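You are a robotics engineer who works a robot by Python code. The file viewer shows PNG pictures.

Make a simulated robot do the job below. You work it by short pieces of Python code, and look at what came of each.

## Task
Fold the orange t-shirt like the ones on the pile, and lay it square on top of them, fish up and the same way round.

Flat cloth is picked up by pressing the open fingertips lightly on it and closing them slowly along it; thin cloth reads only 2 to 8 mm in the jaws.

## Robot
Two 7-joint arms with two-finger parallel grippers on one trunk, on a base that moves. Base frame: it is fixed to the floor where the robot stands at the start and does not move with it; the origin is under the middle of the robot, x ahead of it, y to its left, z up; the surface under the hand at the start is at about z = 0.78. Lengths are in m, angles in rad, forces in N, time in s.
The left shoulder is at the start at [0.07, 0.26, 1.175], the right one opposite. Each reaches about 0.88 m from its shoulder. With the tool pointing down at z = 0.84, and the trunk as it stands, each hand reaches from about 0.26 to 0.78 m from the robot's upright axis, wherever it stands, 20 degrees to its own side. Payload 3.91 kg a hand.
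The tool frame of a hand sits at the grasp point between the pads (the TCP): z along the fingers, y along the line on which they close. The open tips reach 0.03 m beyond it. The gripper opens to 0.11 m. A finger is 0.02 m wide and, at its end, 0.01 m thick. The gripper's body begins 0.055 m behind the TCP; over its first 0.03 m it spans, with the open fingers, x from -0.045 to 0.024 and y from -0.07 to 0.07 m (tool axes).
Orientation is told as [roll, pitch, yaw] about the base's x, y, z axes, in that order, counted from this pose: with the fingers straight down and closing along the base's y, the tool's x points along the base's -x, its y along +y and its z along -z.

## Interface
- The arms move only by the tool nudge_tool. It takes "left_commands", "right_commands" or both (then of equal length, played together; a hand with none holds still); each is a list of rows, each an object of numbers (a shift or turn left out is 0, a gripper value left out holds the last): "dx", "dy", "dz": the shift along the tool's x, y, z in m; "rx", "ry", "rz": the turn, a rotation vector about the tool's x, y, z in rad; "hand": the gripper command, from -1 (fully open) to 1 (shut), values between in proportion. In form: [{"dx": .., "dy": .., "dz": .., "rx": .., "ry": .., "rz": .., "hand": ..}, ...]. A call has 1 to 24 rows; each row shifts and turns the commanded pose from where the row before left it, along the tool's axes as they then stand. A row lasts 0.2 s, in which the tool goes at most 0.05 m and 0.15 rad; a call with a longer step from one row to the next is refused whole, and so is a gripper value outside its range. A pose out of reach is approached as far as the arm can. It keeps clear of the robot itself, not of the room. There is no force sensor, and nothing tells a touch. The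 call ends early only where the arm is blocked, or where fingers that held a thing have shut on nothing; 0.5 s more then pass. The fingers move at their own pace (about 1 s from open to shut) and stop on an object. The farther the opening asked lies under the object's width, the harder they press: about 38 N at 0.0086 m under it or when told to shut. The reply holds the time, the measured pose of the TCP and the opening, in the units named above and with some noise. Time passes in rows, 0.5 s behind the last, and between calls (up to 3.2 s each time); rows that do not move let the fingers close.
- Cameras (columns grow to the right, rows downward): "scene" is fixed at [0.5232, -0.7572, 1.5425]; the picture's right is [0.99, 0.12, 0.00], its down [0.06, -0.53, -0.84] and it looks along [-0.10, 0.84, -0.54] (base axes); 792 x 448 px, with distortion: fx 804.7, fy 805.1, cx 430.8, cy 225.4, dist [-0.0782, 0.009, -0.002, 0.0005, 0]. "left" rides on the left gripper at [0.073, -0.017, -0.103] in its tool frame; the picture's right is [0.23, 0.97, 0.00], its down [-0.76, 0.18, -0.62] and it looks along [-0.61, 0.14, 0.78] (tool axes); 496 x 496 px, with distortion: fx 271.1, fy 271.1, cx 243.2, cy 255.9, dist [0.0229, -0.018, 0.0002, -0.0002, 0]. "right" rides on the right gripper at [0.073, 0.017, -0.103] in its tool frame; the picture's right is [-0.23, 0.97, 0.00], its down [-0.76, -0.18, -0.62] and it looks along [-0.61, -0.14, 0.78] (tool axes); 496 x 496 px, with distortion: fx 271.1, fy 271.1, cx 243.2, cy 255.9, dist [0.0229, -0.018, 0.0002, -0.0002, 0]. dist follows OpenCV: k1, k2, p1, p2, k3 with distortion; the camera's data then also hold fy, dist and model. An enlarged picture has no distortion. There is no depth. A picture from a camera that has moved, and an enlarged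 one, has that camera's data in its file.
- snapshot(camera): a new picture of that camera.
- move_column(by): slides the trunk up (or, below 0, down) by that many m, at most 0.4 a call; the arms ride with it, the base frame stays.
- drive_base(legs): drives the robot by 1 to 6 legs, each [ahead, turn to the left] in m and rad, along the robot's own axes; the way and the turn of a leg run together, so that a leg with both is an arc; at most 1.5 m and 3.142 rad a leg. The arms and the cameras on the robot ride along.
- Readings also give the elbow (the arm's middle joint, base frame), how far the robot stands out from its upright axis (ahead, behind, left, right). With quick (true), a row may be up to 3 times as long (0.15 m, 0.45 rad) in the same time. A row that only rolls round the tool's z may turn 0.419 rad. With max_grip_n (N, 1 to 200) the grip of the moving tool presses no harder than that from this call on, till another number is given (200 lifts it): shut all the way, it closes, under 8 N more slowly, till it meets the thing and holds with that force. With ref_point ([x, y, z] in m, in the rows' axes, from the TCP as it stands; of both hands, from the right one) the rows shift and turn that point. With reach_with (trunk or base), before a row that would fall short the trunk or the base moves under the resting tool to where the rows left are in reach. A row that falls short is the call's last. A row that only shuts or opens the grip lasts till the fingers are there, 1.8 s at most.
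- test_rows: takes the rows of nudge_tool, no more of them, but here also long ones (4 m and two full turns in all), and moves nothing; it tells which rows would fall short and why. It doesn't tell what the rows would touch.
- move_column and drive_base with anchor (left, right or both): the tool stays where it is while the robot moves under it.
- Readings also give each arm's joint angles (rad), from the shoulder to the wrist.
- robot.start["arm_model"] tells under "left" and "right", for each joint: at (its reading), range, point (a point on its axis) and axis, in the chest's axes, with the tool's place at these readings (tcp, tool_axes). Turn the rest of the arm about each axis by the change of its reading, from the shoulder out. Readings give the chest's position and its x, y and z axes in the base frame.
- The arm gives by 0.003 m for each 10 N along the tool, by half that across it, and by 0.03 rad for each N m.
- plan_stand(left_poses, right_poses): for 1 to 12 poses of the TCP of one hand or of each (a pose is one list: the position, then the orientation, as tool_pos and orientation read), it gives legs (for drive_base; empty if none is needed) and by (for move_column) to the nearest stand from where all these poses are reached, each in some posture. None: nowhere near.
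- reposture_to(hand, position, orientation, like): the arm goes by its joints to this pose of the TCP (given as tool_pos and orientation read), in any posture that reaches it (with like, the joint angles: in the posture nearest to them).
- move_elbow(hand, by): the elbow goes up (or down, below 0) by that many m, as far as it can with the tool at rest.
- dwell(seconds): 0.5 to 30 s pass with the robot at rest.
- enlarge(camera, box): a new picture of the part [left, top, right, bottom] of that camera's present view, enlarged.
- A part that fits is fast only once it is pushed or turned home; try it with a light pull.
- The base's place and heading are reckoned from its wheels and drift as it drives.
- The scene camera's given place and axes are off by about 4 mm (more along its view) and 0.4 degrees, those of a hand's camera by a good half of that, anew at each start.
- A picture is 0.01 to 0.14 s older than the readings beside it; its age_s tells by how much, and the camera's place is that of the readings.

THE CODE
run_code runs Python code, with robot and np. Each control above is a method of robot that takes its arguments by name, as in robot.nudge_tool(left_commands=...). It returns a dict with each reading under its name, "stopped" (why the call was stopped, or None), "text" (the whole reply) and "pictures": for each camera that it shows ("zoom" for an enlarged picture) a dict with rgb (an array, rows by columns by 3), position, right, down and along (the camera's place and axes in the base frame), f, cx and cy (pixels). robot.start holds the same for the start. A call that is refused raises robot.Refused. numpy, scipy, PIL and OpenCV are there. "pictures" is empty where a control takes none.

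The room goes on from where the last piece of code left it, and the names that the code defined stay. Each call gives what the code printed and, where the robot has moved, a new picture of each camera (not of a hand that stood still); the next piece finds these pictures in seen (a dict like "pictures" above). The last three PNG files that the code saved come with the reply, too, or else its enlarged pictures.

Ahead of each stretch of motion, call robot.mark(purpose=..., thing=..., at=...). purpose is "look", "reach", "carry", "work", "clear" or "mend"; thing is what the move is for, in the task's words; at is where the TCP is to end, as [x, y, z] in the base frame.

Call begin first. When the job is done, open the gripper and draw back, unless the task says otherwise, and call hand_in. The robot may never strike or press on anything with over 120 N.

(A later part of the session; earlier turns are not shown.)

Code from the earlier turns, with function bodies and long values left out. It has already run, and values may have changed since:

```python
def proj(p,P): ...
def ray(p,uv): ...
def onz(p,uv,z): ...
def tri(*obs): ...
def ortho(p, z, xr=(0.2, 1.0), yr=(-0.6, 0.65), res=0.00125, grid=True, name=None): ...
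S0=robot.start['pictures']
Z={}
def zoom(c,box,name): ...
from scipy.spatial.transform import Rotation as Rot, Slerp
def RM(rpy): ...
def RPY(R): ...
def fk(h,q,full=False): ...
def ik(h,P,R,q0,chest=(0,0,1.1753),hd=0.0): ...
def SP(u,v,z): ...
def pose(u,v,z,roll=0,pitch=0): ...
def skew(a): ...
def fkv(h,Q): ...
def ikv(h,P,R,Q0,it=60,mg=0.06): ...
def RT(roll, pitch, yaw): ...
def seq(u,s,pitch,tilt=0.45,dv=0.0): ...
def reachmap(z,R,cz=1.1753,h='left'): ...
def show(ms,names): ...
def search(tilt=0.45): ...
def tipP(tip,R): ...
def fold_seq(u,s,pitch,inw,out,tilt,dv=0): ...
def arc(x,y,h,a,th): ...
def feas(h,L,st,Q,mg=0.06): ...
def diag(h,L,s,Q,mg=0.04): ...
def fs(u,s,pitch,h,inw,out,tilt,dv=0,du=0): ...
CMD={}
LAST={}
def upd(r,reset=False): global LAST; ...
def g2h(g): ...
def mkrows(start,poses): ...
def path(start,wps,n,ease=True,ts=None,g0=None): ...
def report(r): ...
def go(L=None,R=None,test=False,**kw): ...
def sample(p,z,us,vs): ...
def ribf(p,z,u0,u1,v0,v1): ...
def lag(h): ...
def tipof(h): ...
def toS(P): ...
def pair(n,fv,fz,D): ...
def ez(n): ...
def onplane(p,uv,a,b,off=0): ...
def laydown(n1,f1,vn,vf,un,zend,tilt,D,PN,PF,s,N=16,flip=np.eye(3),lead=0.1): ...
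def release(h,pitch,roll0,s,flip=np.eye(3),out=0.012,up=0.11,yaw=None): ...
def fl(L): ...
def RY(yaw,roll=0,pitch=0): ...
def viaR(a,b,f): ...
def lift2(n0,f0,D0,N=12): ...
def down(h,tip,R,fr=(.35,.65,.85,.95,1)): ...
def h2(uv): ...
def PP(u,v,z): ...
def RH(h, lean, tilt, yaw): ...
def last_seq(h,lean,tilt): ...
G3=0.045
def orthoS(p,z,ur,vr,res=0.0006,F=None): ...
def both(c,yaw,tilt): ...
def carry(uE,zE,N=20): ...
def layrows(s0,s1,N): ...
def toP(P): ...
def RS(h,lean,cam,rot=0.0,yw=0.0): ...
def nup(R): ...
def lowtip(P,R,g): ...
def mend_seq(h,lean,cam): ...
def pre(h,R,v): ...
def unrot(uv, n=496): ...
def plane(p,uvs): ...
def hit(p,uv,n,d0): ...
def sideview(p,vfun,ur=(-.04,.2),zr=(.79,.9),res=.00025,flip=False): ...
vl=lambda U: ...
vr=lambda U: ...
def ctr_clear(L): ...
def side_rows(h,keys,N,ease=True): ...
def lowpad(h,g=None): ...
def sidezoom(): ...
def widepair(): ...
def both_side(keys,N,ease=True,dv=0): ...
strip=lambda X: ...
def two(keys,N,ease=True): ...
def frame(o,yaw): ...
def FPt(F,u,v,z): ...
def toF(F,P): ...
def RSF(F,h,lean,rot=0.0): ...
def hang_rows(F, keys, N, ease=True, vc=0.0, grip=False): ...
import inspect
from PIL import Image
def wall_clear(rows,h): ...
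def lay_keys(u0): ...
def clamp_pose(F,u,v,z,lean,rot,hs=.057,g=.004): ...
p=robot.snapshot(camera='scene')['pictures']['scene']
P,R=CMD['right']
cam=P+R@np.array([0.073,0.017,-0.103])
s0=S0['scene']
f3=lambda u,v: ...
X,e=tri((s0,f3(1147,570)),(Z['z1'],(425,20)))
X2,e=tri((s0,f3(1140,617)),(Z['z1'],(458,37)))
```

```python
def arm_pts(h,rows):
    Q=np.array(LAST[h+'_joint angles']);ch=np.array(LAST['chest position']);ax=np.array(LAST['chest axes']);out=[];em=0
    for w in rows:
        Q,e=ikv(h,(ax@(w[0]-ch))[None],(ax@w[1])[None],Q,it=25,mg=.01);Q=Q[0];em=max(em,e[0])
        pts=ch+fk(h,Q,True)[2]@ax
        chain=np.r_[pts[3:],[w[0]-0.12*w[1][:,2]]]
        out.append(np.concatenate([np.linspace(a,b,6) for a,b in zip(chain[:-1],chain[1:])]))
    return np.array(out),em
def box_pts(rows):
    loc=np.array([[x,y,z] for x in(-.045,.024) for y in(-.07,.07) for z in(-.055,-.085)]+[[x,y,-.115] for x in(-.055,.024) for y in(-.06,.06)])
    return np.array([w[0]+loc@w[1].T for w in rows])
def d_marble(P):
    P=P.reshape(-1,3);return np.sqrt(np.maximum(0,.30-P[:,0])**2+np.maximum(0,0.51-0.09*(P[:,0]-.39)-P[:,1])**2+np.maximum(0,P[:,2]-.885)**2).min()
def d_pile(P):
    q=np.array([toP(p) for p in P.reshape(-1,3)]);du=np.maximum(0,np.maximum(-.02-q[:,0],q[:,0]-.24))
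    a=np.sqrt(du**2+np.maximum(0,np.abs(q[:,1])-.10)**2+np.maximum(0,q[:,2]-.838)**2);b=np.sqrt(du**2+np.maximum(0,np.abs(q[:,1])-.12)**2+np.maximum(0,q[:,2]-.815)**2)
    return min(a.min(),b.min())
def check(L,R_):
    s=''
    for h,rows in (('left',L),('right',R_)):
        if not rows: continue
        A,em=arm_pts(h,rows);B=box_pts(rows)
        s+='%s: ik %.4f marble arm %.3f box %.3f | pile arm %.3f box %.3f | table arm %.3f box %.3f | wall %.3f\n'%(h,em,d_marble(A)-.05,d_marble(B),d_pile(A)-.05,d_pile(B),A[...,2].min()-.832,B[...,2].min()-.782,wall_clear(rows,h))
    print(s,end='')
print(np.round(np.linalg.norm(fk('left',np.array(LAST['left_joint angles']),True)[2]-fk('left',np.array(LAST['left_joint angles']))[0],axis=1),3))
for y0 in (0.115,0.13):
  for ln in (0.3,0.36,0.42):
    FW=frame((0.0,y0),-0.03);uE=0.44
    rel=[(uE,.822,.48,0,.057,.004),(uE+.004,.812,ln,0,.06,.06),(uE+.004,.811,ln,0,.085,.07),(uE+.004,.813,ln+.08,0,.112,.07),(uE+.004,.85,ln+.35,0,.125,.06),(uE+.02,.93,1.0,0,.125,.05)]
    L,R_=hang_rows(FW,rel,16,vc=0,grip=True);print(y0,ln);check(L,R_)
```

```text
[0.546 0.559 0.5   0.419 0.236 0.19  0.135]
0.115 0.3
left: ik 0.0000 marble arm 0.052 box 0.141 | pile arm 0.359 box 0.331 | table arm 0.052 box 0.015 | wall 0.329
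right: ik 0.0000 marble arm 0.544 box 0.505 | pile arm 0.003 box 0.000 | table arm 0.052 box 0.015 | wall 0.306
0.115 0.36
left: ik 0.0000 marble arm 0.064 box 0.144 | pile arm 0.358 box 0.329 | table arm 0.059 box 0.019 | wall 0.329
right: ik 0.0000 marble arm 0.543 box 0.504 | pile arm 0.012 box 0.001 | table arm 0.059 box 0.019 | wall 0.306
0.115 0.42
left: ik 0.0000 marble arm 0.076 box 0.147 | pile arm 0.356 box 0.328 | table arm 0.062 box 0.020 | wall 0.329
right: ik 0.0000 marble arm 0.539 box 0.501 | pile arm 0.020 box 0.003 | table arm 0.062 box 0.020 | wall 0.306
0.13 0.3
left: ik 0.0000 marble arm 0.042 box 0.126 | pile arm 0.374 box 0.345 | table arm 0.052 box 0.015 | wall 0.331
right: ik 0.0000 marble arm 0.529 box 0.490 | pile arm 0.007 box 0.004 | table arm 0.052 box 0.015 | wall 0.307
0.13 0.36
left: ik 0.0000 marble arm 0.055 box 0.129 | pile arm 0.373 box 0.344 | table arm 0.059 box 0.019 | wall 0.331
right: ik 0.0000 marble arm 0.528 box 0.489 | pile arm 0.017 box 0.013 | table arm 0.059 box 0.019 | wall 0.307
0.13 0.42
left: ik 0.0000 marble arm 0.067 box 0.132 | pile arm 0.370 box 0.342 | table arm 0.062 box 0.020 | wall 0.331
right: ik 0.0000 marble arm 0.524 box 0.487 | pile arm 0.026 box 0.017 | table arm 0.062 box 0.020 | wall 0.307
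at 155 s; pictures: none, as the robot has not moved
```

```python
FW=frame((0.0,0.15),-0.03);u0=0.755;uE=0.44
c=(lowpad_w:=np.array([CMD[h][0]+0.03*CMD[h][1][:,2]-nup(CMD[h][1])*.002 for h in('left','right')])).mean(0)
s_=toF(FW,c);print(s_,np.linalg.norm(lowpad_w[0]-lowpad_w[1])/2)
keys=[(s_[0],s_[2],0,.5,.057,.004),(u0-.012,1.125,0,.7,.057,.004),(u0,1.088,0,.7,.057,.004),(u0-.05,1.058,0.02,.65,.057,.004),(u0-.12,.995,.1,.55,.057,.004),(u0-.22,.905,.28,.35,.057,.004),(uE,.824,.46,0.1,.057,.004)]
N=24;L,R_=hang_rows(FW,keys,N,vc=0)
# blend the sideways offset out over the first rows
off=s_[1]*np.r_[FW[2],0];bl=np.clip(1-(np.arange(1,N+1)/6.),0,1);bl=bl*bl*(3-2*bl)
L=[(w[0]+b*off,w[1]) for w,b in zip(L,bl)];R_=[(w[0]+b*off,w[1]) for w,b in zip(R_,bl)]
print(np.round(L[0][0]-CMD['left'][0],4),np.round(R_[0][0]-CMD['right'][0],4))
print([np.round(toF(FW,(a[0]+b[0])/2),3).tolist() for a,b in zip(L,R_)])
check(L,R_)
t_=go(L,R_,test=True)
```

```text
[ 0.69321951 -0.03620116  1.16040954] 0.0582590435985972
[ 0.0114  0.0011 -0.0009] [ 0.0072  0.0037 -0.0019]
[[0.701, -0.034, 1.161], [0.712, -0.027, 1.156], [0.724, -0.018, 1.148], [0.735, -0.009, 1.136], [0.746, -0.003, 1.119], [0.754, -0.0, 1.091], [0.74, -0.0, 1.076], [0.71, 0.0, 1.064], [0.687, 0.0, 1.047], [0.665, -0.0, 1.029], [0.644, -0.0, 1.01], [0.623, -0.0, 0.991], [0.602, 0.0, 0.973], [0.582, -0.0, 0.956], [0.562, -0.0, 0.94], [0.543, 0.0, 0.924], [0.525, -0.0, 0.909], [0.508, -0.0, 0.895], [0.492, 0.0, 0.882], [0.478, -0.0, 0.871], [0.465, -0.0, 0.861], [0.454, -0.0, 0.852], [0.445, 0.0, 0.845], [0.438, -0.0, 0.839]]
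left: ik 0.0000 marble arm 0.062 box 0.149 | pile arm 0.395 box 0.366 | table arm 0.060 box 0.014 | wall 0.046
right: ik 0.0000 marble arm 0.510 box 0.471 | pile arm 0.034 box 0.042 | table arm 0.060 box 0.014 | wall 0.022
every row is in reach
at 155 s; pictures: scene
```

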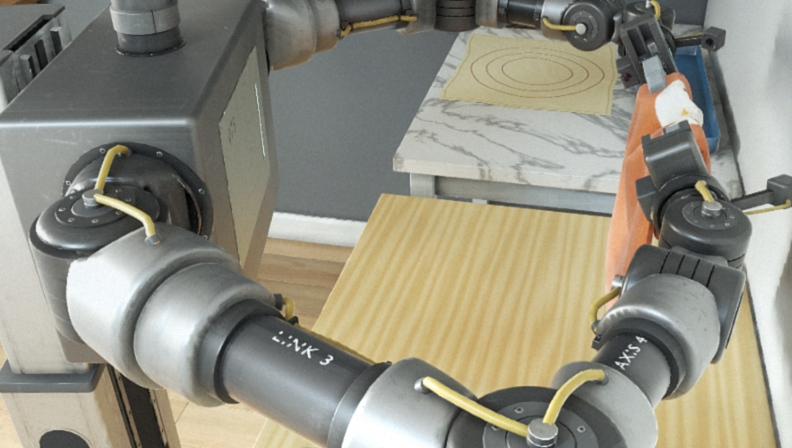

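```python
for i in range(3):
    p=robot.snapshot(camera='scene')['pictures']['scene']
    im=p['rgb'].astype(int);m=(im[...,0]>150)&(im[...,0]-im[...,1]>55)&(im[...,1]-im[...,2]<60)
    out=[]
    for v in (120,160,200,240,270,300,330):
        xs_=np.where(m[v,560:700])[0]
        if len(xs_):
            uv=(560+xs_[0],v);d=ray(p,[uv])[0]
            out.append((uv[0],v,[np.round((p['position']+(y-p['position'][1])/d[1]*d)[[0,2]],3).tolist() for y in (0.19,-0.01)]))
    print(out)
zoom('scene',[560,150,720,380],'z1');
```

```text
[(np.int64(634), 120, [[0.67, 1.114], [0.639, 1.204]]), (np.int64(628), 160, [[0.67, 1.057], [0.639, 1.159]]), (np.int64(619), 200, [[0.666, 0.996], [0.636, 1.112]]), (np.int64(615), 240, [[0.668, 0.932], [0.637, 1.061]]), (np.int64(624), 270, [[0.687, 0.883], [0.652, 1.022]])]
[(np.int64(634), 120, [[0.67, 1.114], [0.639, 1.204]]), (np.int64(628), 160, [[0.67, 1.057], [0.639, 1.159]]), (np.int64(620), 200, [[0.667, 0.996], [0.637, 1.112]]), (np.int64(617), 240, [[0.671, 0.933], [0.64, 1.061]]), (np.int64(624), 270, [[0.687, 0.883], [0.652, 1.022]])]
[(np.int64(634), 120, [[0.67, 1.114], [0.639, 1.204]]), (np.int64(628), 160, [[0.67, 1.057], [0.639, 1.159]]), (np.int64(619), 200, [[0.666, 0.996], [0.636, 1.112]]), (np.int64(616), 240, [[0.669, 0.933], [0.639, 1.061]]), (np.int64(624), 270, [[0.687, 0.883], [0.652, 1.022]])]
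at 155 s; pictures: z1.png
```

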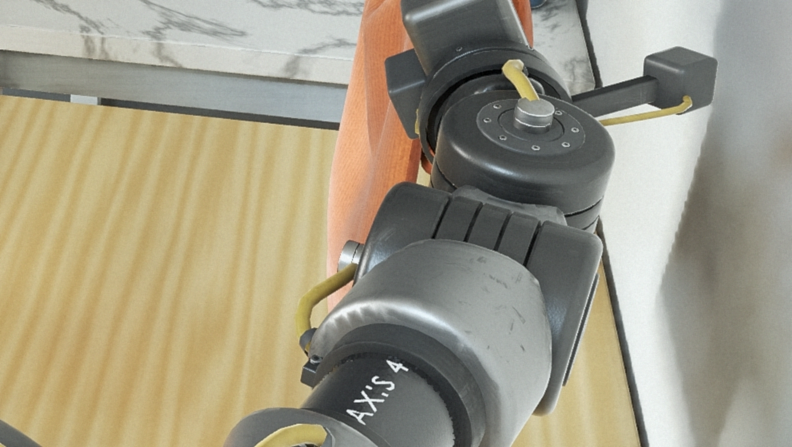

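```python
keys=[(s_[0],s_[2],0,.5,.057,.004),(u0-.012,1.125,0,.7,.057,.004),(u0-.002,1.09,0,.7,.057,.004),(u0-.055,1.064,0.02,.65,.057,.004),(u0-.12,1.0,.1,.55,.057,.004),(u0-.22,.905,.28,.35,.057,.004),(uE,.825,.46,0.1,.057,.004)]
L,R_=hang_rows(FW,keys,N,vc=0)
L=[(w[0]+b*off,w[1]) for w,b in zip(L,bl)];R_=[(w[0]+b*off,w[1]) for w,b in zip(R_,bl)]
check(L,R_)
robot.mark(purpose='mend',thing='orange t-shirt',at=[float(x) for x in (L[-1][0]+R_[-1][0])/2])
r=go(L,R_)
P25=widepair()
```

```text
left: ik 0.0000 marble arm 0.063 box 0.149 | pile arm 0.396 box 0.366 | table arm 0.061 box 0.015 | wall 0.048
right: ik 0.0000 marble arm 0.510 box 0.471 | pile arm 0.035 box 0.043 | table arm 0.061 box 0.015 | wall 0.024
t 160.7 stopped None chest [0.1053, -0.0372, 1.1769]
  left [0.4414, 0.2205, 0.8397] err [ 0.0006  0.0007 -0.0003] [1.11, 0.1, 3.108] gap 0.005 q [1.365, 1.065, -2.115, 2.004, -0.208, 0.492, -0.929]
  right [0.436, 0.054, 0.8398] err [ 0.0002  0.0001 -0.0002] [-1.112, 0.099, 3.112] gap 0.005 q [1.021, 0.525, -1.918, 2.213, 0.086, -0.552, -0.744]
at 161 s; pictures: scene, right, left, side.png
```

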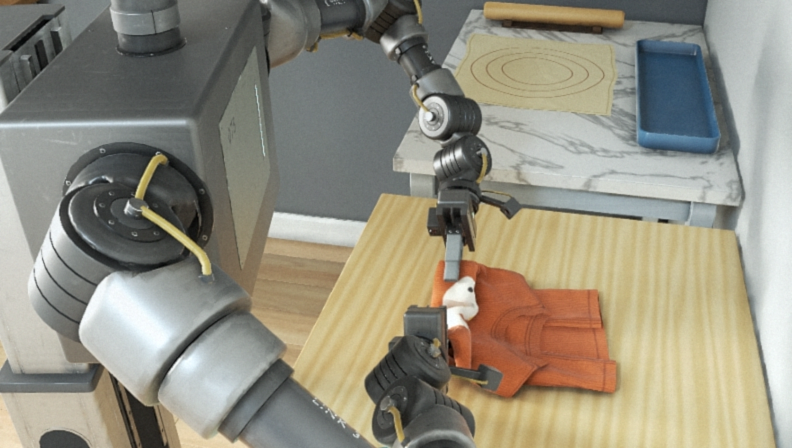

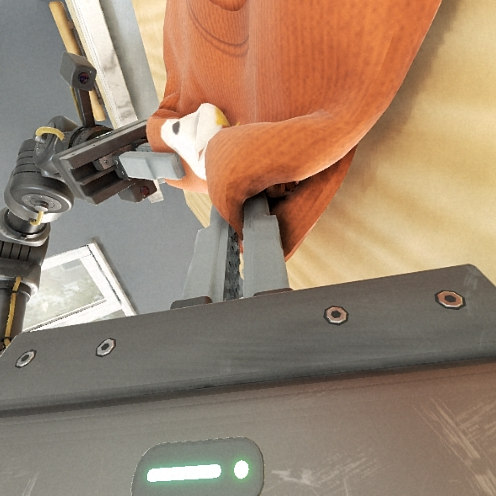

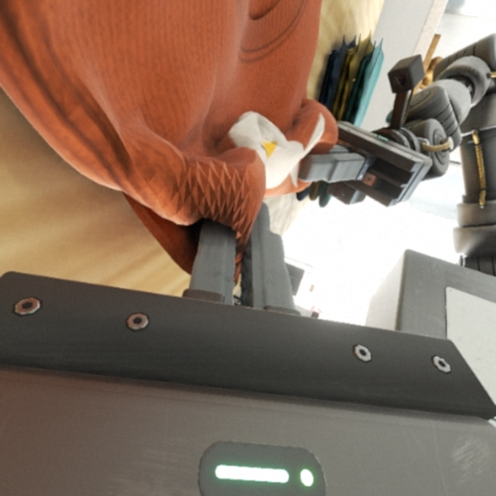

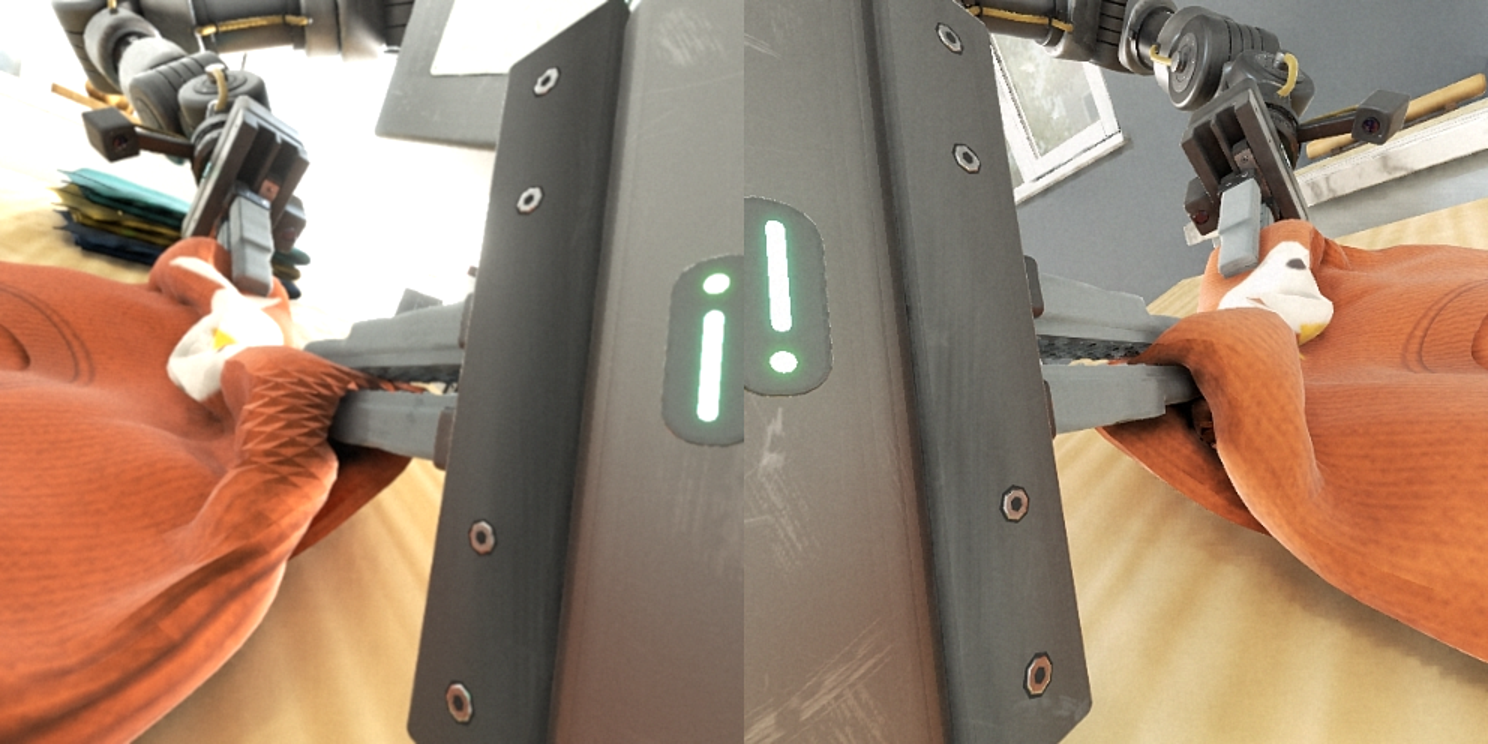

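```python
pz=zoom('scene',[400,240,640,410],'z1')
FWt=FW[:3]
Image.fromarray(orthoS(pz,0.795,(0.35,0.8),(-0.2,0.2),0.0005,FWt)).save('z2.png')
```

```text
at 161 s; pictures: z1.png, z2.png
```

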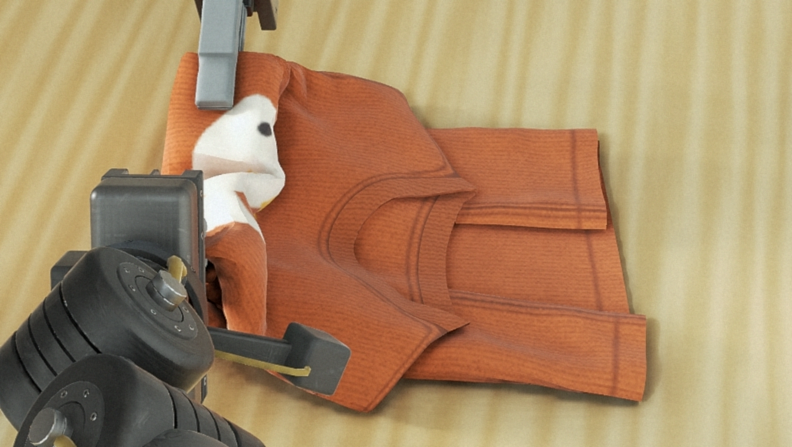

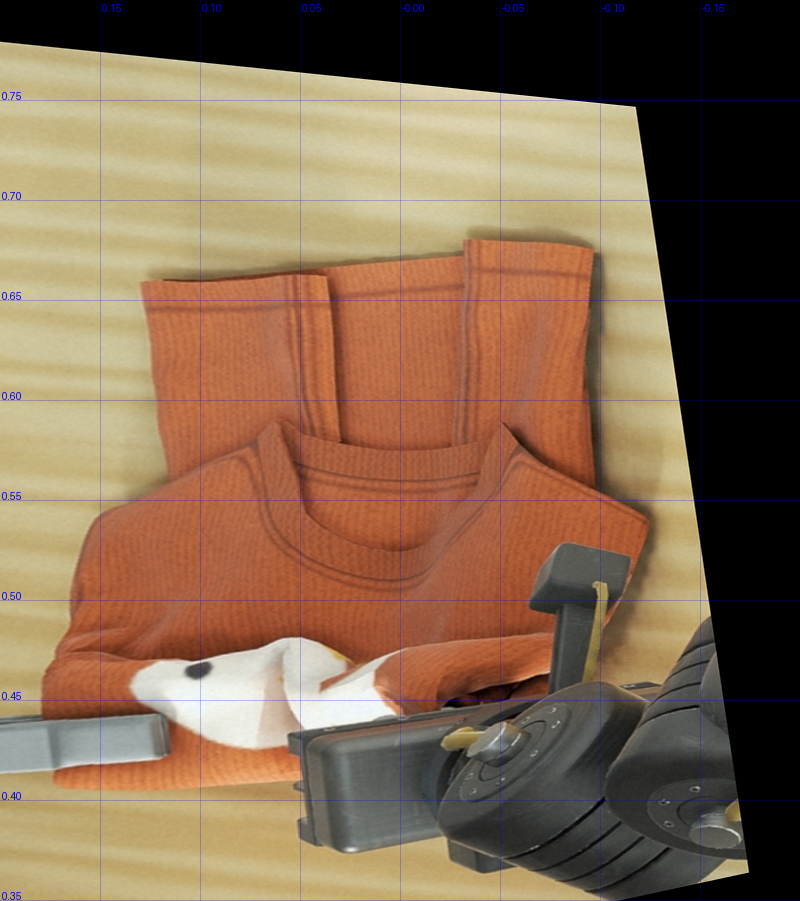

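```python
rel=[(uE,.825,.46,0.1,.057,.004),(uE+.002,.817,.38,0.05,.058,.04),(uE+.003,.813,.34,0,.062,.065),(uE+.003,.813,.34,0,.085,.07),(uE+.003,.817,.40,0,.114,.07),(uE+.01,.85,.65,0,.135,.06)]
L,R_=hang_rows(FW,rel,14,vc=0,grip=True)
print(np.round(L[0][0]-CMD['left'][0],4),np.round(R_[0][0]-CMD['right'][0],4))
check(L,R_)
def RV(h,lean=0.0,tilt=0.0,yaw=None): return RH(h,lean,tilt,FW[3] if yaw is None else yaw)
hov={}
for h,sg in (('left',1),('right',-1)):
    R=RV(h,0.35,0.0);hov[h]=(tipP(FPt(FW,0.625,0.005+sg*0.075,0.90),R),R,0.03)
mid={h:(FPt(FW,0.50,sg*0.15,0.955),viaR(w[1],hov[h][1],0.5),0.045) for h,sg,w in (('left',1,L[-1]),('right',-1,R_[-1]))}
L2=path(L[-1],[mid['left'],hov['left']],15,g0=L[-1][2]);R2=path(R_[-1],[mid['right'],hov['right']],15,g0=R_[-1][2])
check(L2,R2)
print(Rot.from_matrix(L[-1][1].T@hov['left'][1]).magnitude(),max(np.linalg.norm([r_['rx'],r_['ry'],r_['rz']]) for r_ in mkrows(L[-1],L2)))
go(L+L2[1::2]+L2[-1:],R_+R2[1::2]+R2[-1:],test=True);
```

```text
[ 0.0002 -0.001   0.0008] [0.0003 0.001  0.0008]
left: ik 0.0000 marble arm 0.033 box 0.096 | pile arm 0.394 box 0.366 | table arm 0.059 box 0.015 | wall 0.345
right: ik 0.0000 marble arm 0.509 box 0.472 | pile arm 0.023 box 0.017 | table arm 0.059 box 0.015 | wall 0.317
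left: ik 0.0000 marble arm 0.102 box 0.103 | pile arm 0.392 box 0.355 | table arm 0.143 box 0.097 | wall 0.187
right: ik 0.0000 marble arm 0.454 box 0.425 | pile arm 0.091 box 0.055 | table arm 0.144 box 0.097 | wall 0.174
Traceback (most recent call last):
  File "code100", line 13, in <module>
    print(Rot.from_matrix(L[-1][1].T@hov['left'][1]).magnitude(),max(np.linalg.norm([r_['rx'],r_['ry'],r_['rz']]) for r_ in mkrows(L[-1],L2)))
                                                                                                                            ~~~~~~^^^^^^^^^^
  File "code16", line 10, in mkrows
    p,R=start;rows=[]
    ^^^
ValueError: too many values to unpack (expected 2)
at 161 s; pictures: none, as the robot has not moved
```

```python
t_=go(L,R_,test=True)
if 'every row' in t_['text']:
    robot.mark(purpose='mend',thing='orange t-shirt',at=[float(x) for x in (L[-1][0]+R_[-1][0])/2])
    r=go(L,R_)
    pz=zoom('scene',[380,240,640,420],'z1')
```

```text
every row is in reach
t 164.2 stopped None chest [0.1052, -0.0374, 1.1771]
  left [0.4546, 0.2775, 0.8908] err [ 0.0006  0.0003 -0.0012] [0.923, 0.005, 3.114] gap 0.0605 q [1.646, 1.148, -2.126, 2.035, -0.511, 0.534, -0.801]
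  right [0.4461, -0.004, 0.8915] err [ 0.0005  0.0002 -0.0005] [-0.916, 0.002, 3.11] gap 0.059 q [1.395, 0.597, -1.998, 2.407, -0.236, -0.585, -0.202]
at 164 s; pictures: scene, right, left, z1.png
```

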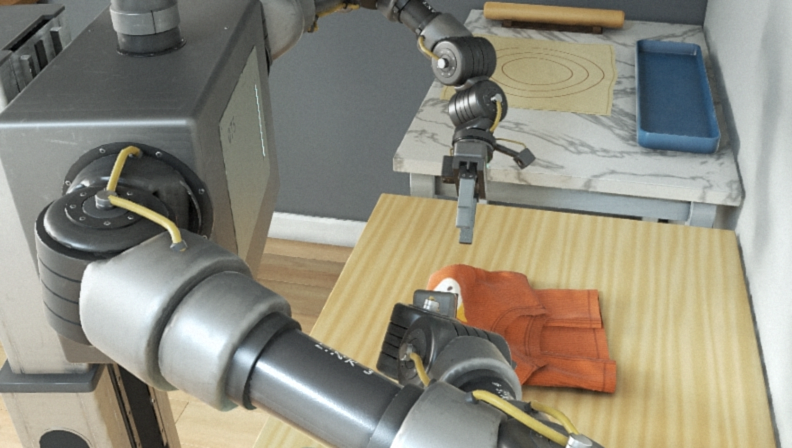

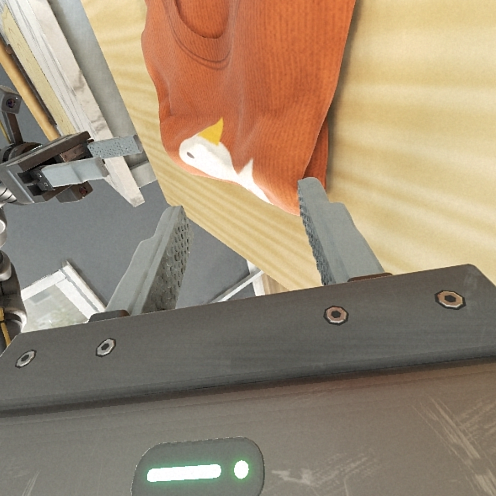

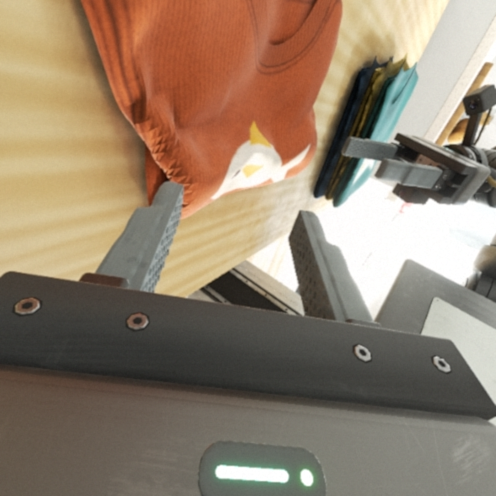

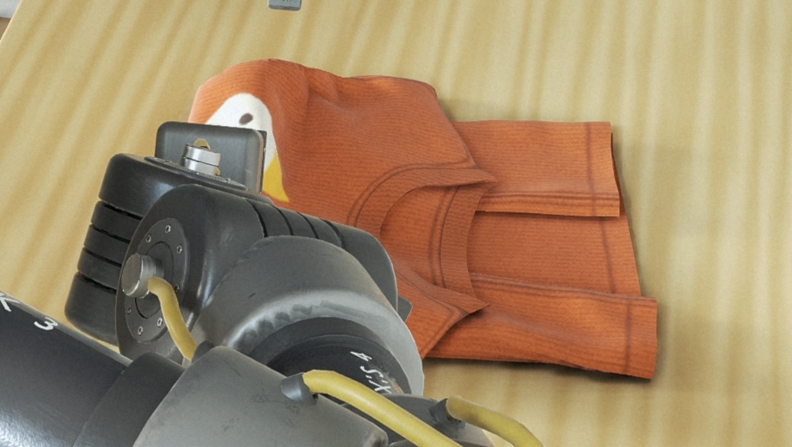

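```python
HP={'left':(0.628,0.068),'right':(0.640,-0.062)}
hov={}
for h,sg in (('left',1),('right',-1)):
    R=RV(h,0.25,0.0);hov[h]=(tipP(FPt(FW,*HP[h],0.83),R),R,0.016)
mid={h:(FPt(FW,0.55,sg*0.125,0.93),viaR(CMD[h][1],hov[h][1],0.62),0.035) for h,sg in (('left',1),('right',-1))}
L2=path(CMD['left'],[mid['left'],hov['left']],16,g0=.06);R2=path(CMD['right'],[mid['right'],hov['right']],16,g0=.06)
check(L2,R2)
print([round(max(np.linalg.norm([r_['rx'],r_['ry'],r_['rz']]) for r_ in mkrows(CMD[h],X_)),3) for h,X_ in (('left',L2),('right',R2))])
print(min(np.linalg.norm(a[:,None]-b[None],axis=-1).min() for a,b in zip(box_pts(L2),box_pts(R2))))
t_=go(L2,R2,test=True)
if 'every row' in t_['text']:
    robot.mark(purpose='mend',thing='orange t-shirt hem',at=[float(x) for x in (L2[-1][0]+R2[-1][0])/2])
    r=go(L2,R2)
```

```text
left: ik 0.0000 marble arm 0.102 box 0.104 | pile arm 0.340 box 0.305 | table arm 0.142 box 0.096 | wall 0.182
right: ik 0.0000 marble arm 0.415 box 0.394 | pile arm 0.090 box 0.055 | table arm 0.141 box 0.095 | wall 0.161
[np.float64(0.144), np.float64(0.146)]
0.08570084565928532
every row is in reach
t 168.1 stopped None chest [0.105, -0.0374, 1.1765]
  left [0.6304, 0.2068, 0.8587] err [ 0.0004  0.0002 -0.0004] [0.002, -0.25, -1.599] gap 0.0173 q [1.695, 0.438, -2.033, 1.58, -0.948, 0.248, 0.995]
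  right [0.6377, 0.0617, 0.8583] err [ 0.0001  0.0003 -0.0008] [0.002, -0.25, 1.538] gap 0.0151 q [1.74, 0.023, -2.115, 1.503, -0.789, 0.175, 1.721]
at 168 s; pictures: scene, right, left
```

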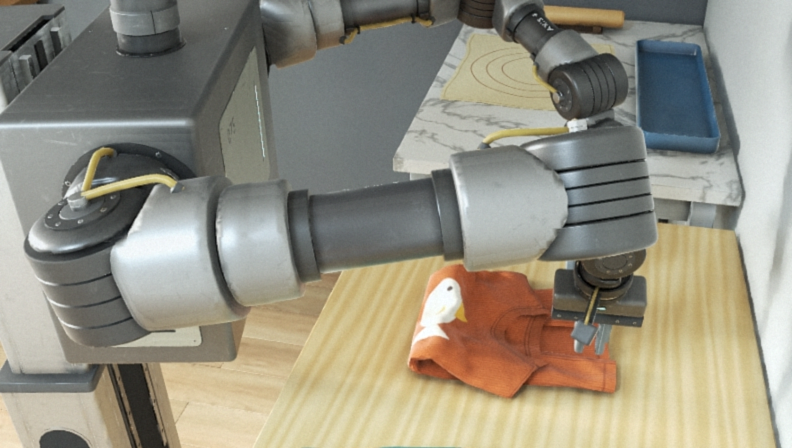

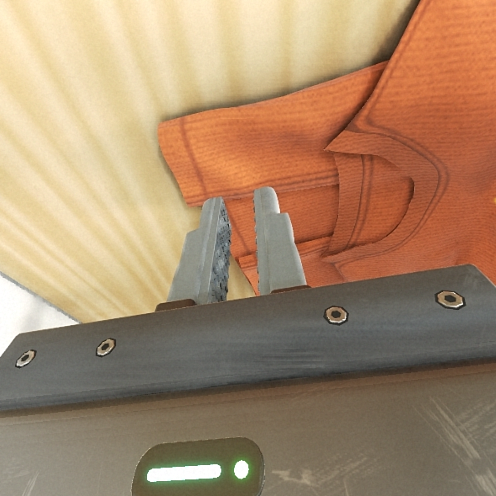

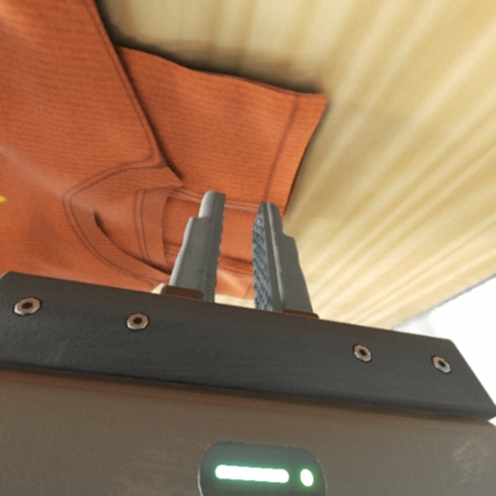

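```python
P26={c:robot.snapshot(camera=c)['pictures'][c] for c in ('left','right','scene')}
a=orthoS(P26['left'],0.796,(0.40,0.75),(-0.18,0.18),0.0006,FWt);b=orthoS(P26['right'],0.796,(0.40,0.75),(-0.18,0.18),0.0006,FWt)
Image.fromarray(np.hstack([np.clip(a*1.25,0,255).astype(np.uint8),b])).save('z2.png')
# hem corners by two views
for nm,obs in dict(Lout=[(P26['left'],(327,95)),(pz,(611,122))],Lin=[(P26['left'],(284,216)),(pz,(620,217))],Rout=[(P26['right'],(159,122)),(pz,(655,379))],Rin=[(P26['right'],(188,206)),(pz,(657,299))]).items():
    X,e=tri(*obs);print(nm,toF(FW,X).round(4),np.round(e,1))
```

```text
Lout [0.658  0.1244 0.798 ] [4.1 3.1]
Lin [0.6642 0.0393 0.7928] [1.2 1.6]
Rout [ 0.6737 -0.1065  0.8028] [4.6 4.3]
Rin [ 0.6752 -0.0617  0.8172] [4.7 5.2]
at 168 s; pictures: z2.png
```

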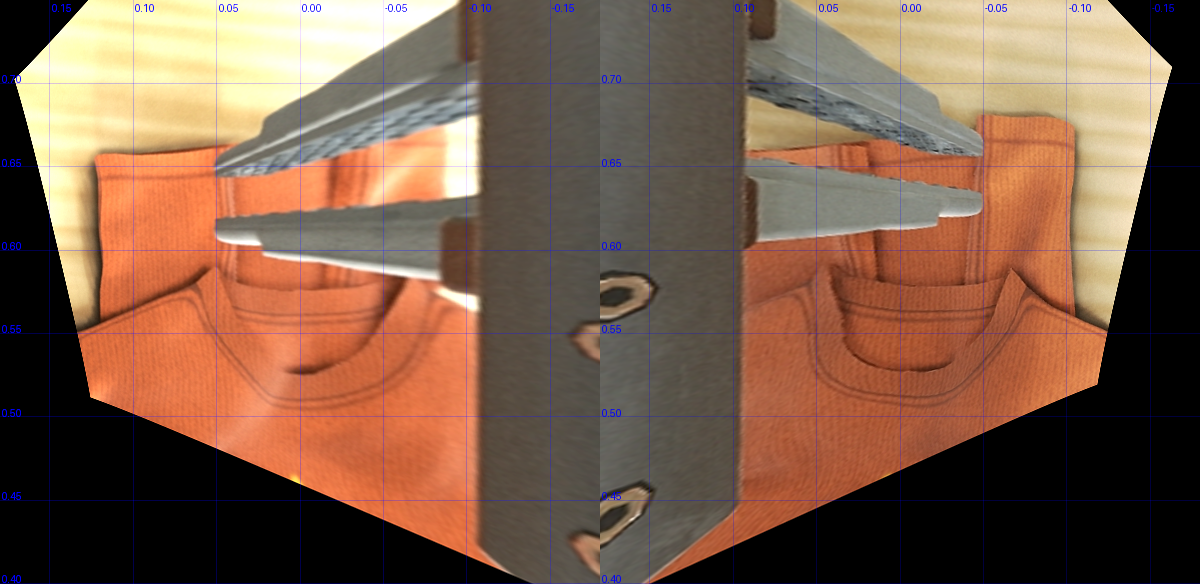

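```python
HP={'left':(0.628,0.068),'right':(0.640,-0.066)}
rows={}
for h in ('left','right'):
    R=RV(h,0.25,0.0);rows[h]=down(h,FPt(FW,*HP[h],0.7925),R)
robot.mark(purpose='mend',thing='orange t-shirt hem',at=[float(x) for x in (rows['left'][-1][0]+rows['right'][-1][0])/2])
r=go(rows['left'],rows['right']);print(lag('left'),lag('right'))
```

```text
t 169.5 stopped None chest [0.1051, -0.0372, 1.1776]
  left [0.6308, 0.207, 0.8209] err [ 0.0008  0.0004 -0.0007] [0.002, -0.25, -1.599] gap 0.0173 q [1.62, 0.422, -2.051, 1.527, -0.909, 0.211, 0.956]
  right [0.638, 0.0579, 0.821] err [ 0.0005  0.0005 -0.0006] [0.002, -0.25, 1.539] gap 0.0151 q [1.674, 0.012, -2.162, 1.464, -0.74, 0.138, 1.691]
-0.0006673726513193312 -0.0005673726513193422
at 170 s; pictures: scene, right, left
```

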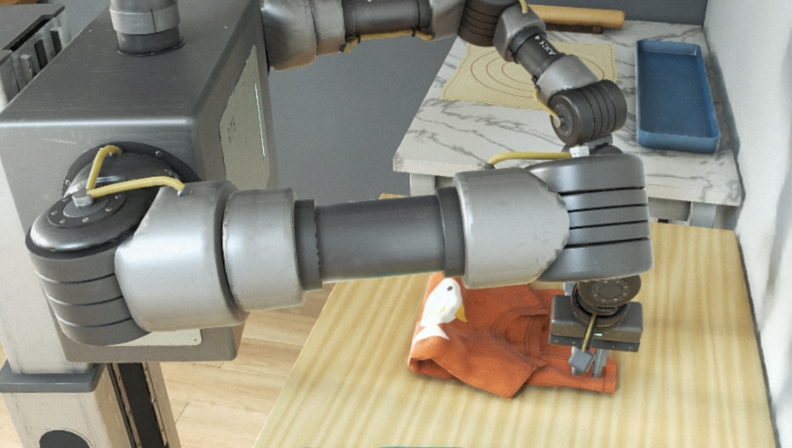

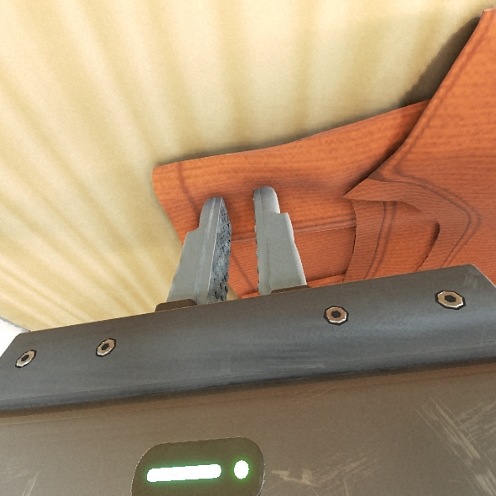

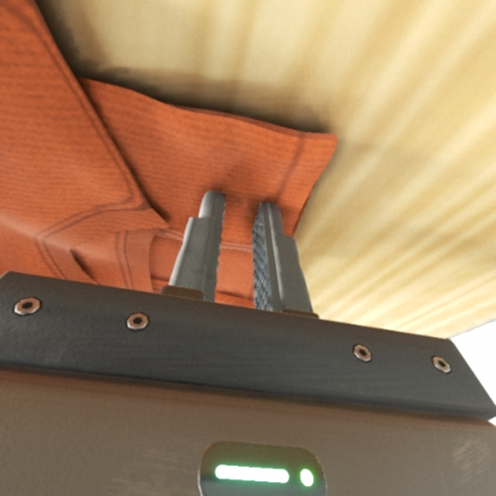

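```python
rows={}
END={'left':(0.727,0.060),'right':(0.729,-0.074)}
for h in ('left','right'):
    R=RV(h,0.25,0.0);a=np.array(HP[h]);b=np.array(END[h])
    rows[h]=[(tipP(FPt(FW,*a,z),R),R) for z in (0.7895,0.788)]+[(tipP(FPt(FW,*(a+t*(b-a)),0.788),R),R) for t in ez(9)]
check(rows['left'],rows['right'])
t_=go(rows['left'],rows['right'],test=True)
if 'every row' in t_['text']:
    robot.mark(purpose='mend',thing='orange t-shirt hem',at=[float(x) for x in (rows['left'][-1][0]+rows['right'][-1][0])/2])
    r=go(rows['left'],rows['right']);print(lag('left'),lag('right'))
    pz=zoom('scene',[440,240,700,420],'z1')
```

```text
left: ik 0.0000 marble arm 0.206 box 0.230 | pile arm 0.324 box 0.292 | table arm 0.101 box 0.082 | wall 0.083
right: ik 0.0000 marble arm 0.413 box 0.396 | pile arm 0.157 box 0.141 | table arm 0.101 box 0.082 | wall 0.071
every row is in reach
t 172.2 stopped None chest [0.1049, -0.0373, 1.1776]
  left [0.729, 0.1958, 0.817] err [ 0.0003  0.0002 -0.0001] [0.002, -0.251, -1.601] gap 0.0151 q [1.571, 0.148, -2.131, 0.918, -0.93, 0.52, 0.74]
  right [0.7265, 0.047, 0.8167] err [ 0.0003  0.0003 -0.0004] [0.004, -0.25, 1.539] gap 0.0151 q [1.621, -0.04, -2.225, 1.059, -0.737, 0.391, 1.466]
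-6.737265131939729e-05 -0.00036737265131936425
at 172 s; pictures: scene, right, left, z1.png
```

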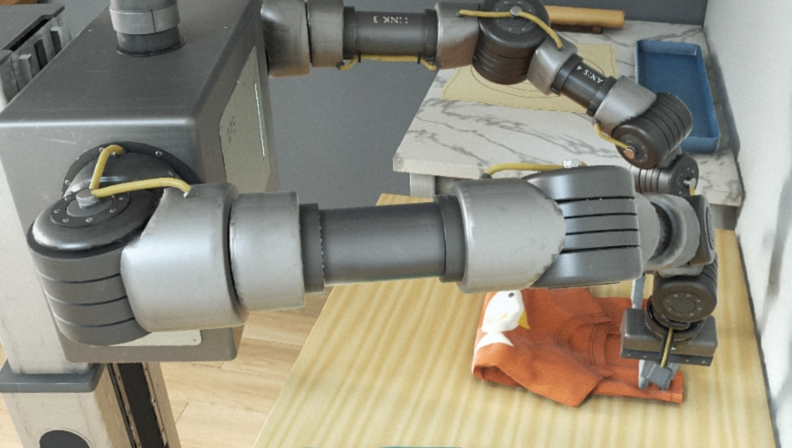

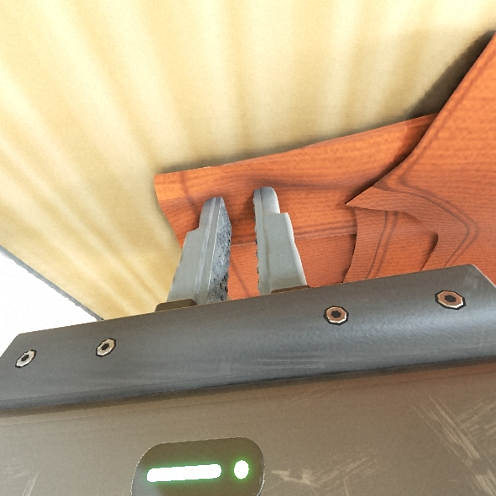

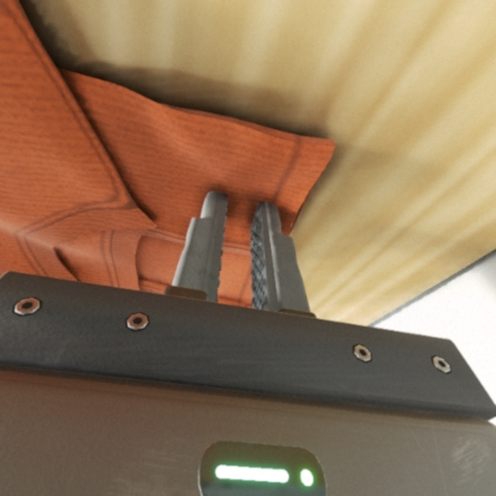

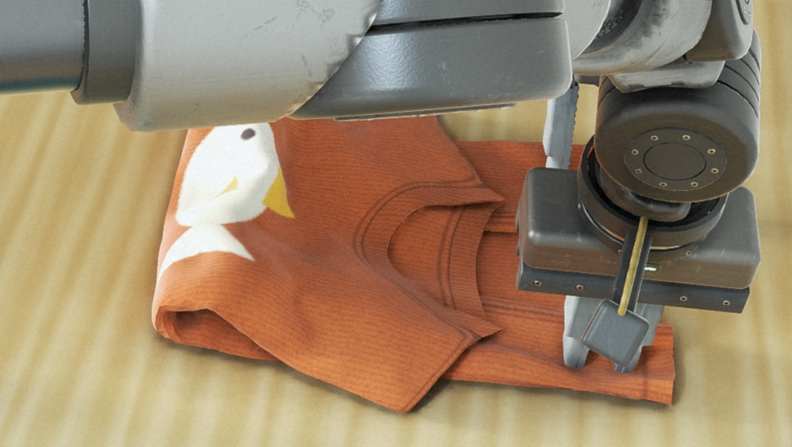

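```python
leg=[-0.085,0.0]
bx,by,bh=arc(0.105,-0.0373,0.151,*leg);print(bx,by,bh)
st=np.array([[bx,by,bh,1.177]])
K2=[(0.605,0.787,0),(0.585,0.85,0),(0.55,0.925,0.1),(0.50,0.955,0.25),(0.43,0.93,0.3),(0.37,0.87,0.3),(0.335,0.80,0.3)]
for tl in (0.3,0.0,-0.2):
  for h,sg,v in (('left',1,0.135),('right',-1,-0.125)):
    Ls=[(tipP(FPt(FW,u,v,z),RV(h,0.25,t/0.3*tl)),RV(h,0.25,t/0.3*tl)) for u,z,t in K2]
    ok,Qs=feas(h,Ls,st,np.array(LAST[h+'_joint angles']));print(tl,h,ok,np.round(Qs[-1][0],2))
# hem pinch later
for tl in (0.2,0.35):
  for h,sg,v in (('left',1,0.06),('right',-1,-0.06)):
    Ls=[(tipP(FPt(FW,u,v,z),RV(h,0.25,t)),RV(h,0.25,t)) for u,z,t in [(0.735,0.787,tl),(0.66,0.93,tl),(0.52,0.98,.2),(0.33,0.82,0.2)]]
    ok,Qs=feas(h,Ls,st,np.array(LAST[h+'_joint angles']));print('hem',tl,h,ok,np.round(Qs[0][0],2),np.round(Qs[-1][0],2))
print(toF(FW,onz(pz,[(407,411)],0.792)[0]),toF(FW,onz(pz,[(672,404)],0.79)[0]))
```

```text
0.020967202637346916 -0.05008628043675281 0.151
0.3 left [ True] [ 1.52  1.1  -2.05  2.43 -0.81 -0.51  0.85]
0.3 right [ True] [ 1.64 -0.34 -2.1   2.31 -1.31 -0.65  2.8 ]
0.0 left [ True] [ 1.64  0.95 -2.08  2.27 -0.97 -0.13  1.04]
0.0 right [ True] [ 1.67 -0.07 -2.08  2.22 -0.91 -0.4   2.33]
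-0.2 left [ True] [ 1.64  0.85 -2.07  2.12 -1.04  0.11  1.06]
-0.2 right [ True] [ 1.61  0.07 -2.03  2.12 -0.83 -0.17  2.15]
hem 0.2 left [False] [ 1.47 -0.04 -2.34  0.38 -0.73  0.75  0.66] [ 1.86  0.61 -2.51  2.45 -0.53 -0.49  1.23]
hem 0.2 right [ True] [ 1.51 -0.25 -2.4   0.54 -0.67  0.52  1.34] [ 1.65 -0.31 -1.94  2.11 -1.22 -0.45  2.55]
hem 0.35 left [False] [ 1.51  0.17 -2.1   0.82 -0.67  0.32  0.66] [ 1.86  0.61 -2.51  2.45 -0.53 -0.49  1.23]
hem 0.35 right [ True] [ 1.57 -0.16 -2.32  0.83 -0.63  0.19  1.39] [ 1.72 -0.34 -2.    2.12 -1.12 -0.43  2.57]
[ 0.62571507 -0.12630213  0.792     ] [ 0.76441346 -0.098625    0.79      ]
at 172 s; pictures: none, as the robot has not moved
```

```python
leg=[-0.06,0.0]
bx,by,bh=arc(0.105,-0.0373,0.151,*leg);st=np.array([[bx,by,bh,1.177]])
for h,sg,v in (('left',1,0.06),('right',-1,-0.06)):
    Ls=[(tipP(FPt(FW,u,v,z),RV(h,0.25,t)),RV(h,0.25,t)) for u,z,t in [(0.735,0.787,.3),(0.66,0.93,.3),(0.52,0.98,.2),(0.33,0.82,0.1),(0.31,0.787,0.0)]]
    ok,Qs=feas(h,Ls,st,np.array(LAST[h+'_joint angles']));print('hem',h,ok,np.round(Qs[0][0],2),np.round(Qs[-1][0],2))
back=np.array([np.cos(.151),np.sin(.151),0])*0.06
rows={}
for h,sg,v in (('left',1,0.135),('right',-1,-0.125)):
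    R=RV(h,0.25,0.0);P0_=CMD[h][0]
    rows[h]=path(CMD[h],[(P0_+[0,0,0.025],R,0.016),(tipP(FPt(FW,0.60,v,0.86),R)+back,R,0.038)],6,g0=.016)
check(rows['left'],rows['right'])
t_=go(rows['left'],rows['right'],test=True)
if 'every row' in t_['text']:
    robot.mark(purpose='mend',thing='orange t-shirt shoulders',at=[float(x) for x in FPt(FW,0.60,0.005,0.89)])
    r=go(rows['left'],rows['right'])
    r=robot.drive_base(legs=[leg]);upd(r,True);report(r);print(r['robot x, y, heading'])
    P27={c:robot.snapshot(camera=c)['pictures'][c] for c in ('left','right','scene')}
    a=orthoS(P27['left'],0.796,(0.45,0.80),(-0.16,0.20),0.0006,FWt);b=orthoS(P27['right'],0.796,(0.45,0.80),(-0.20,0.16),0.0006,FWt)
    Image.fromarray(np.hstack([np.clip(a*1.25,0,255).astype(np.uint8),b])).save('z2.png')
```

```text
hem left [False] [ 1.54  0.21 -2.08  0.94 -0.72  0.28  0.69] [ 1.77  0.57 -2.51  2.45 -0.57 -0.42  1.32]
hem right [ True] [ 1.6  -0.12 -2.29  0.95 -0.66  0.16  1.43] [ 1.61 -0.29 -2.03  2.1  -0.98 -0.4   2.46]
left: ik 0.0000 marble arm 0.160 box 0.169 | pile arm 0.359 box 0.312 | table arm 0.120 box 0.101 | wall 0.083
right: ik 0.0000 marble arm 0.417 box 0.399 | pile arm 0.181 box 0.148 | table arm 0.117 box 0.098 | wall 0.071
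every row is in reach
t 173.9 stopped None chest [0.1051, -0.0371, 1.1807]
  left [0.6637, 0.2835, 0.8887] err [ 0.0004  0.0001 -0.0004] [0.0, -0.25, -1.597] gap 0.0382 q [1.747, 0.49, -2.082, 1.382, -1.0, 0.414, 0.777]
  right [0.6558, 0.009, 0.8893] err [0.0007 0.0003 0.0002] [-0.002, -0.251, 1.541] gap 0.0382 q [1.784, 0.169, -2.082, 1.592, -0.834, 0.185, 1.648]
t 175.6 stopped None chest [0.0475, -0.0467, 1.1806]
  left [0.6054, 0.2743, 0.8875] err [0. 0. 0.] [-0.003, -0.25, -1.595] gap 0.0382 q [1.747, 0.489, -2.082, 1.379, -1.0, 0.417, 0.775]
  right [0.5977, -0.0002, 0.8877] err [0. 0. 0.] [0.003, -0.25, 1.541] gap 0.0382 q [1.782, 0.168, -2.084, 1.588, -0.834, 0.188, 1.648]
[0.0418, -0.0451, 0.156]
at 176 s; pictures: scene, right, left, z2.png
```

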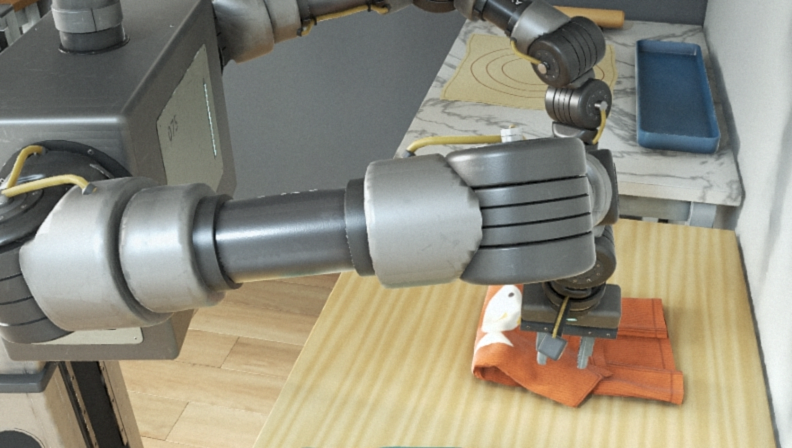

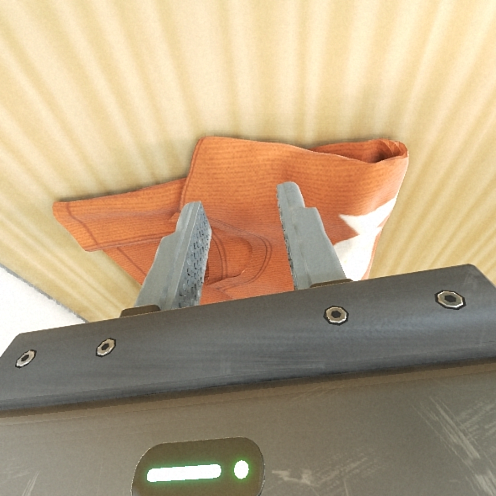

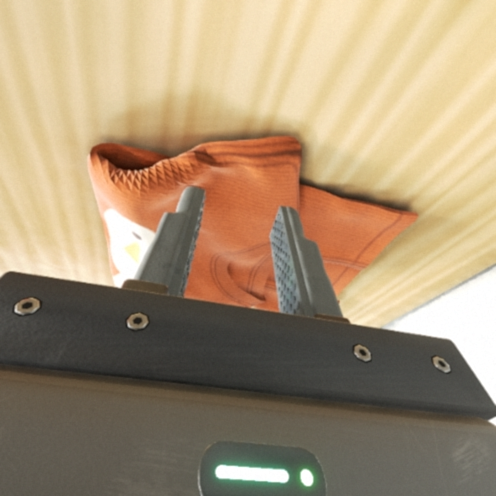

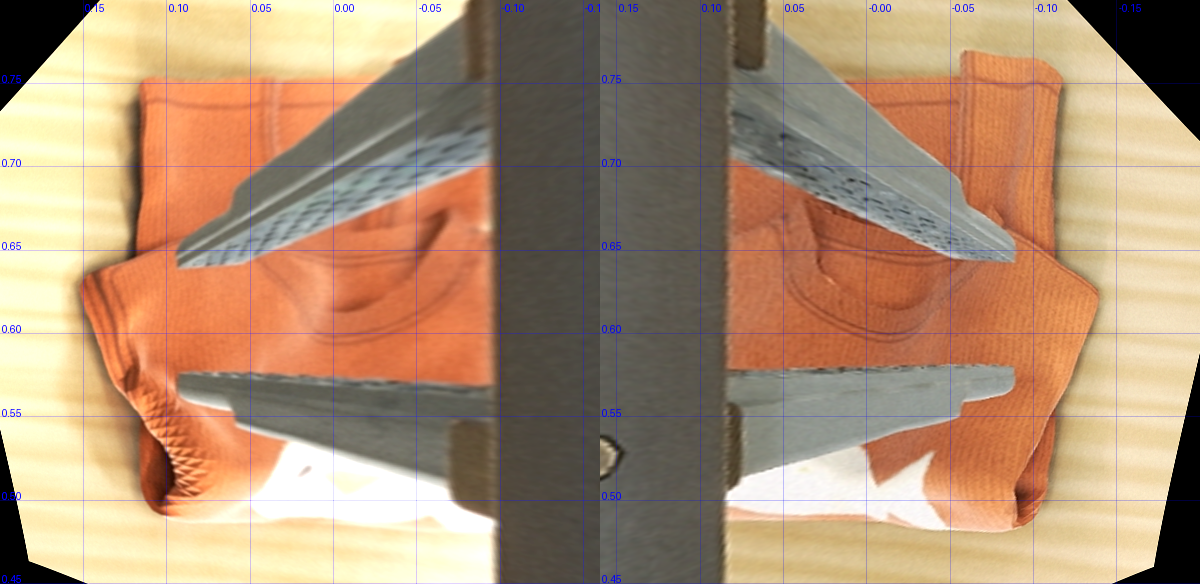

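```python
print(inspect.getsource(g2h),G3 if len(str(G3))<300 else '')
LN2=0.3;G0=0.033
NP={'left':(0.598,0.131),'right':(0.592,-0.1215)}   # near pad
dn={};cl={}
for h,sg in (('left',1),('right',-1)):
    R=RV(h,LN2,0.0);u,v=NP[h];zt=0.7855+0.01*np.sin(LN2)
    tgt=tipP(FPt(FW,u+G0/2,v,zt),R)
    dn[h]=path(CMD[h],[(tgt+[0,0,0.02],R,G0),(tgt,R,G0)],6,g0=.036)
    cl[h]=[(tipP(FPt(FW,u+g/2,v,zt),R),R,gc) for g,gc in ((.028,.027),(.022,.021),(.016,.015),(.010,0.0),(.008,0.0),(.008,0.0))]
check(dn['left'],dn['right'])
robot.mark(purpose='mend',thing='orange t-shirt shoulders',at=[float(x) for x in (dn['left'][-1][0]+dn['right'][-1][0])/2])
r=go(dn['left'],dn['right']);print(lag('left'),lag('right'))
```

```text
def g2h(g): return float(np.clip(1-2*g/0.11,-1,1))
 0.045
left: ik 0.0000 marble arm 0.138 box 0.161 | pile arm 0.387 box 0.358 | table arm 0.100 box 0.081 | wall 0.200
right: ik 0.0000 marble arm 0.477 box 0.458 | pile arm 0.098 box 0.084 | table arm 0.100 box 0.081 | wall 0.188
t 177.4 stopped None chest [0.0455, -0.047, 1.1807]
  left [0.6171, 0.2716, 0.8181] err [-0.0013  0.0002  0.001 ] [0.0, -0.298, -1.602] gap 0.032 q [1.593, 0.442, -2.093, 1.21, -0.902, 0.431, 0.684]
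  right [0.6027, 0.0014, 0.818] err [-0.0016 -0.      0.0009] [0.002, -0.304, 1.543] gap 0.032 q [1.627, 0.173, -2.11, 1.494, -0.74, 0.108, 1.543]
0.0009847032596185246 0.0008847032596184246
at 177 s; pictures: scene, right, left
```

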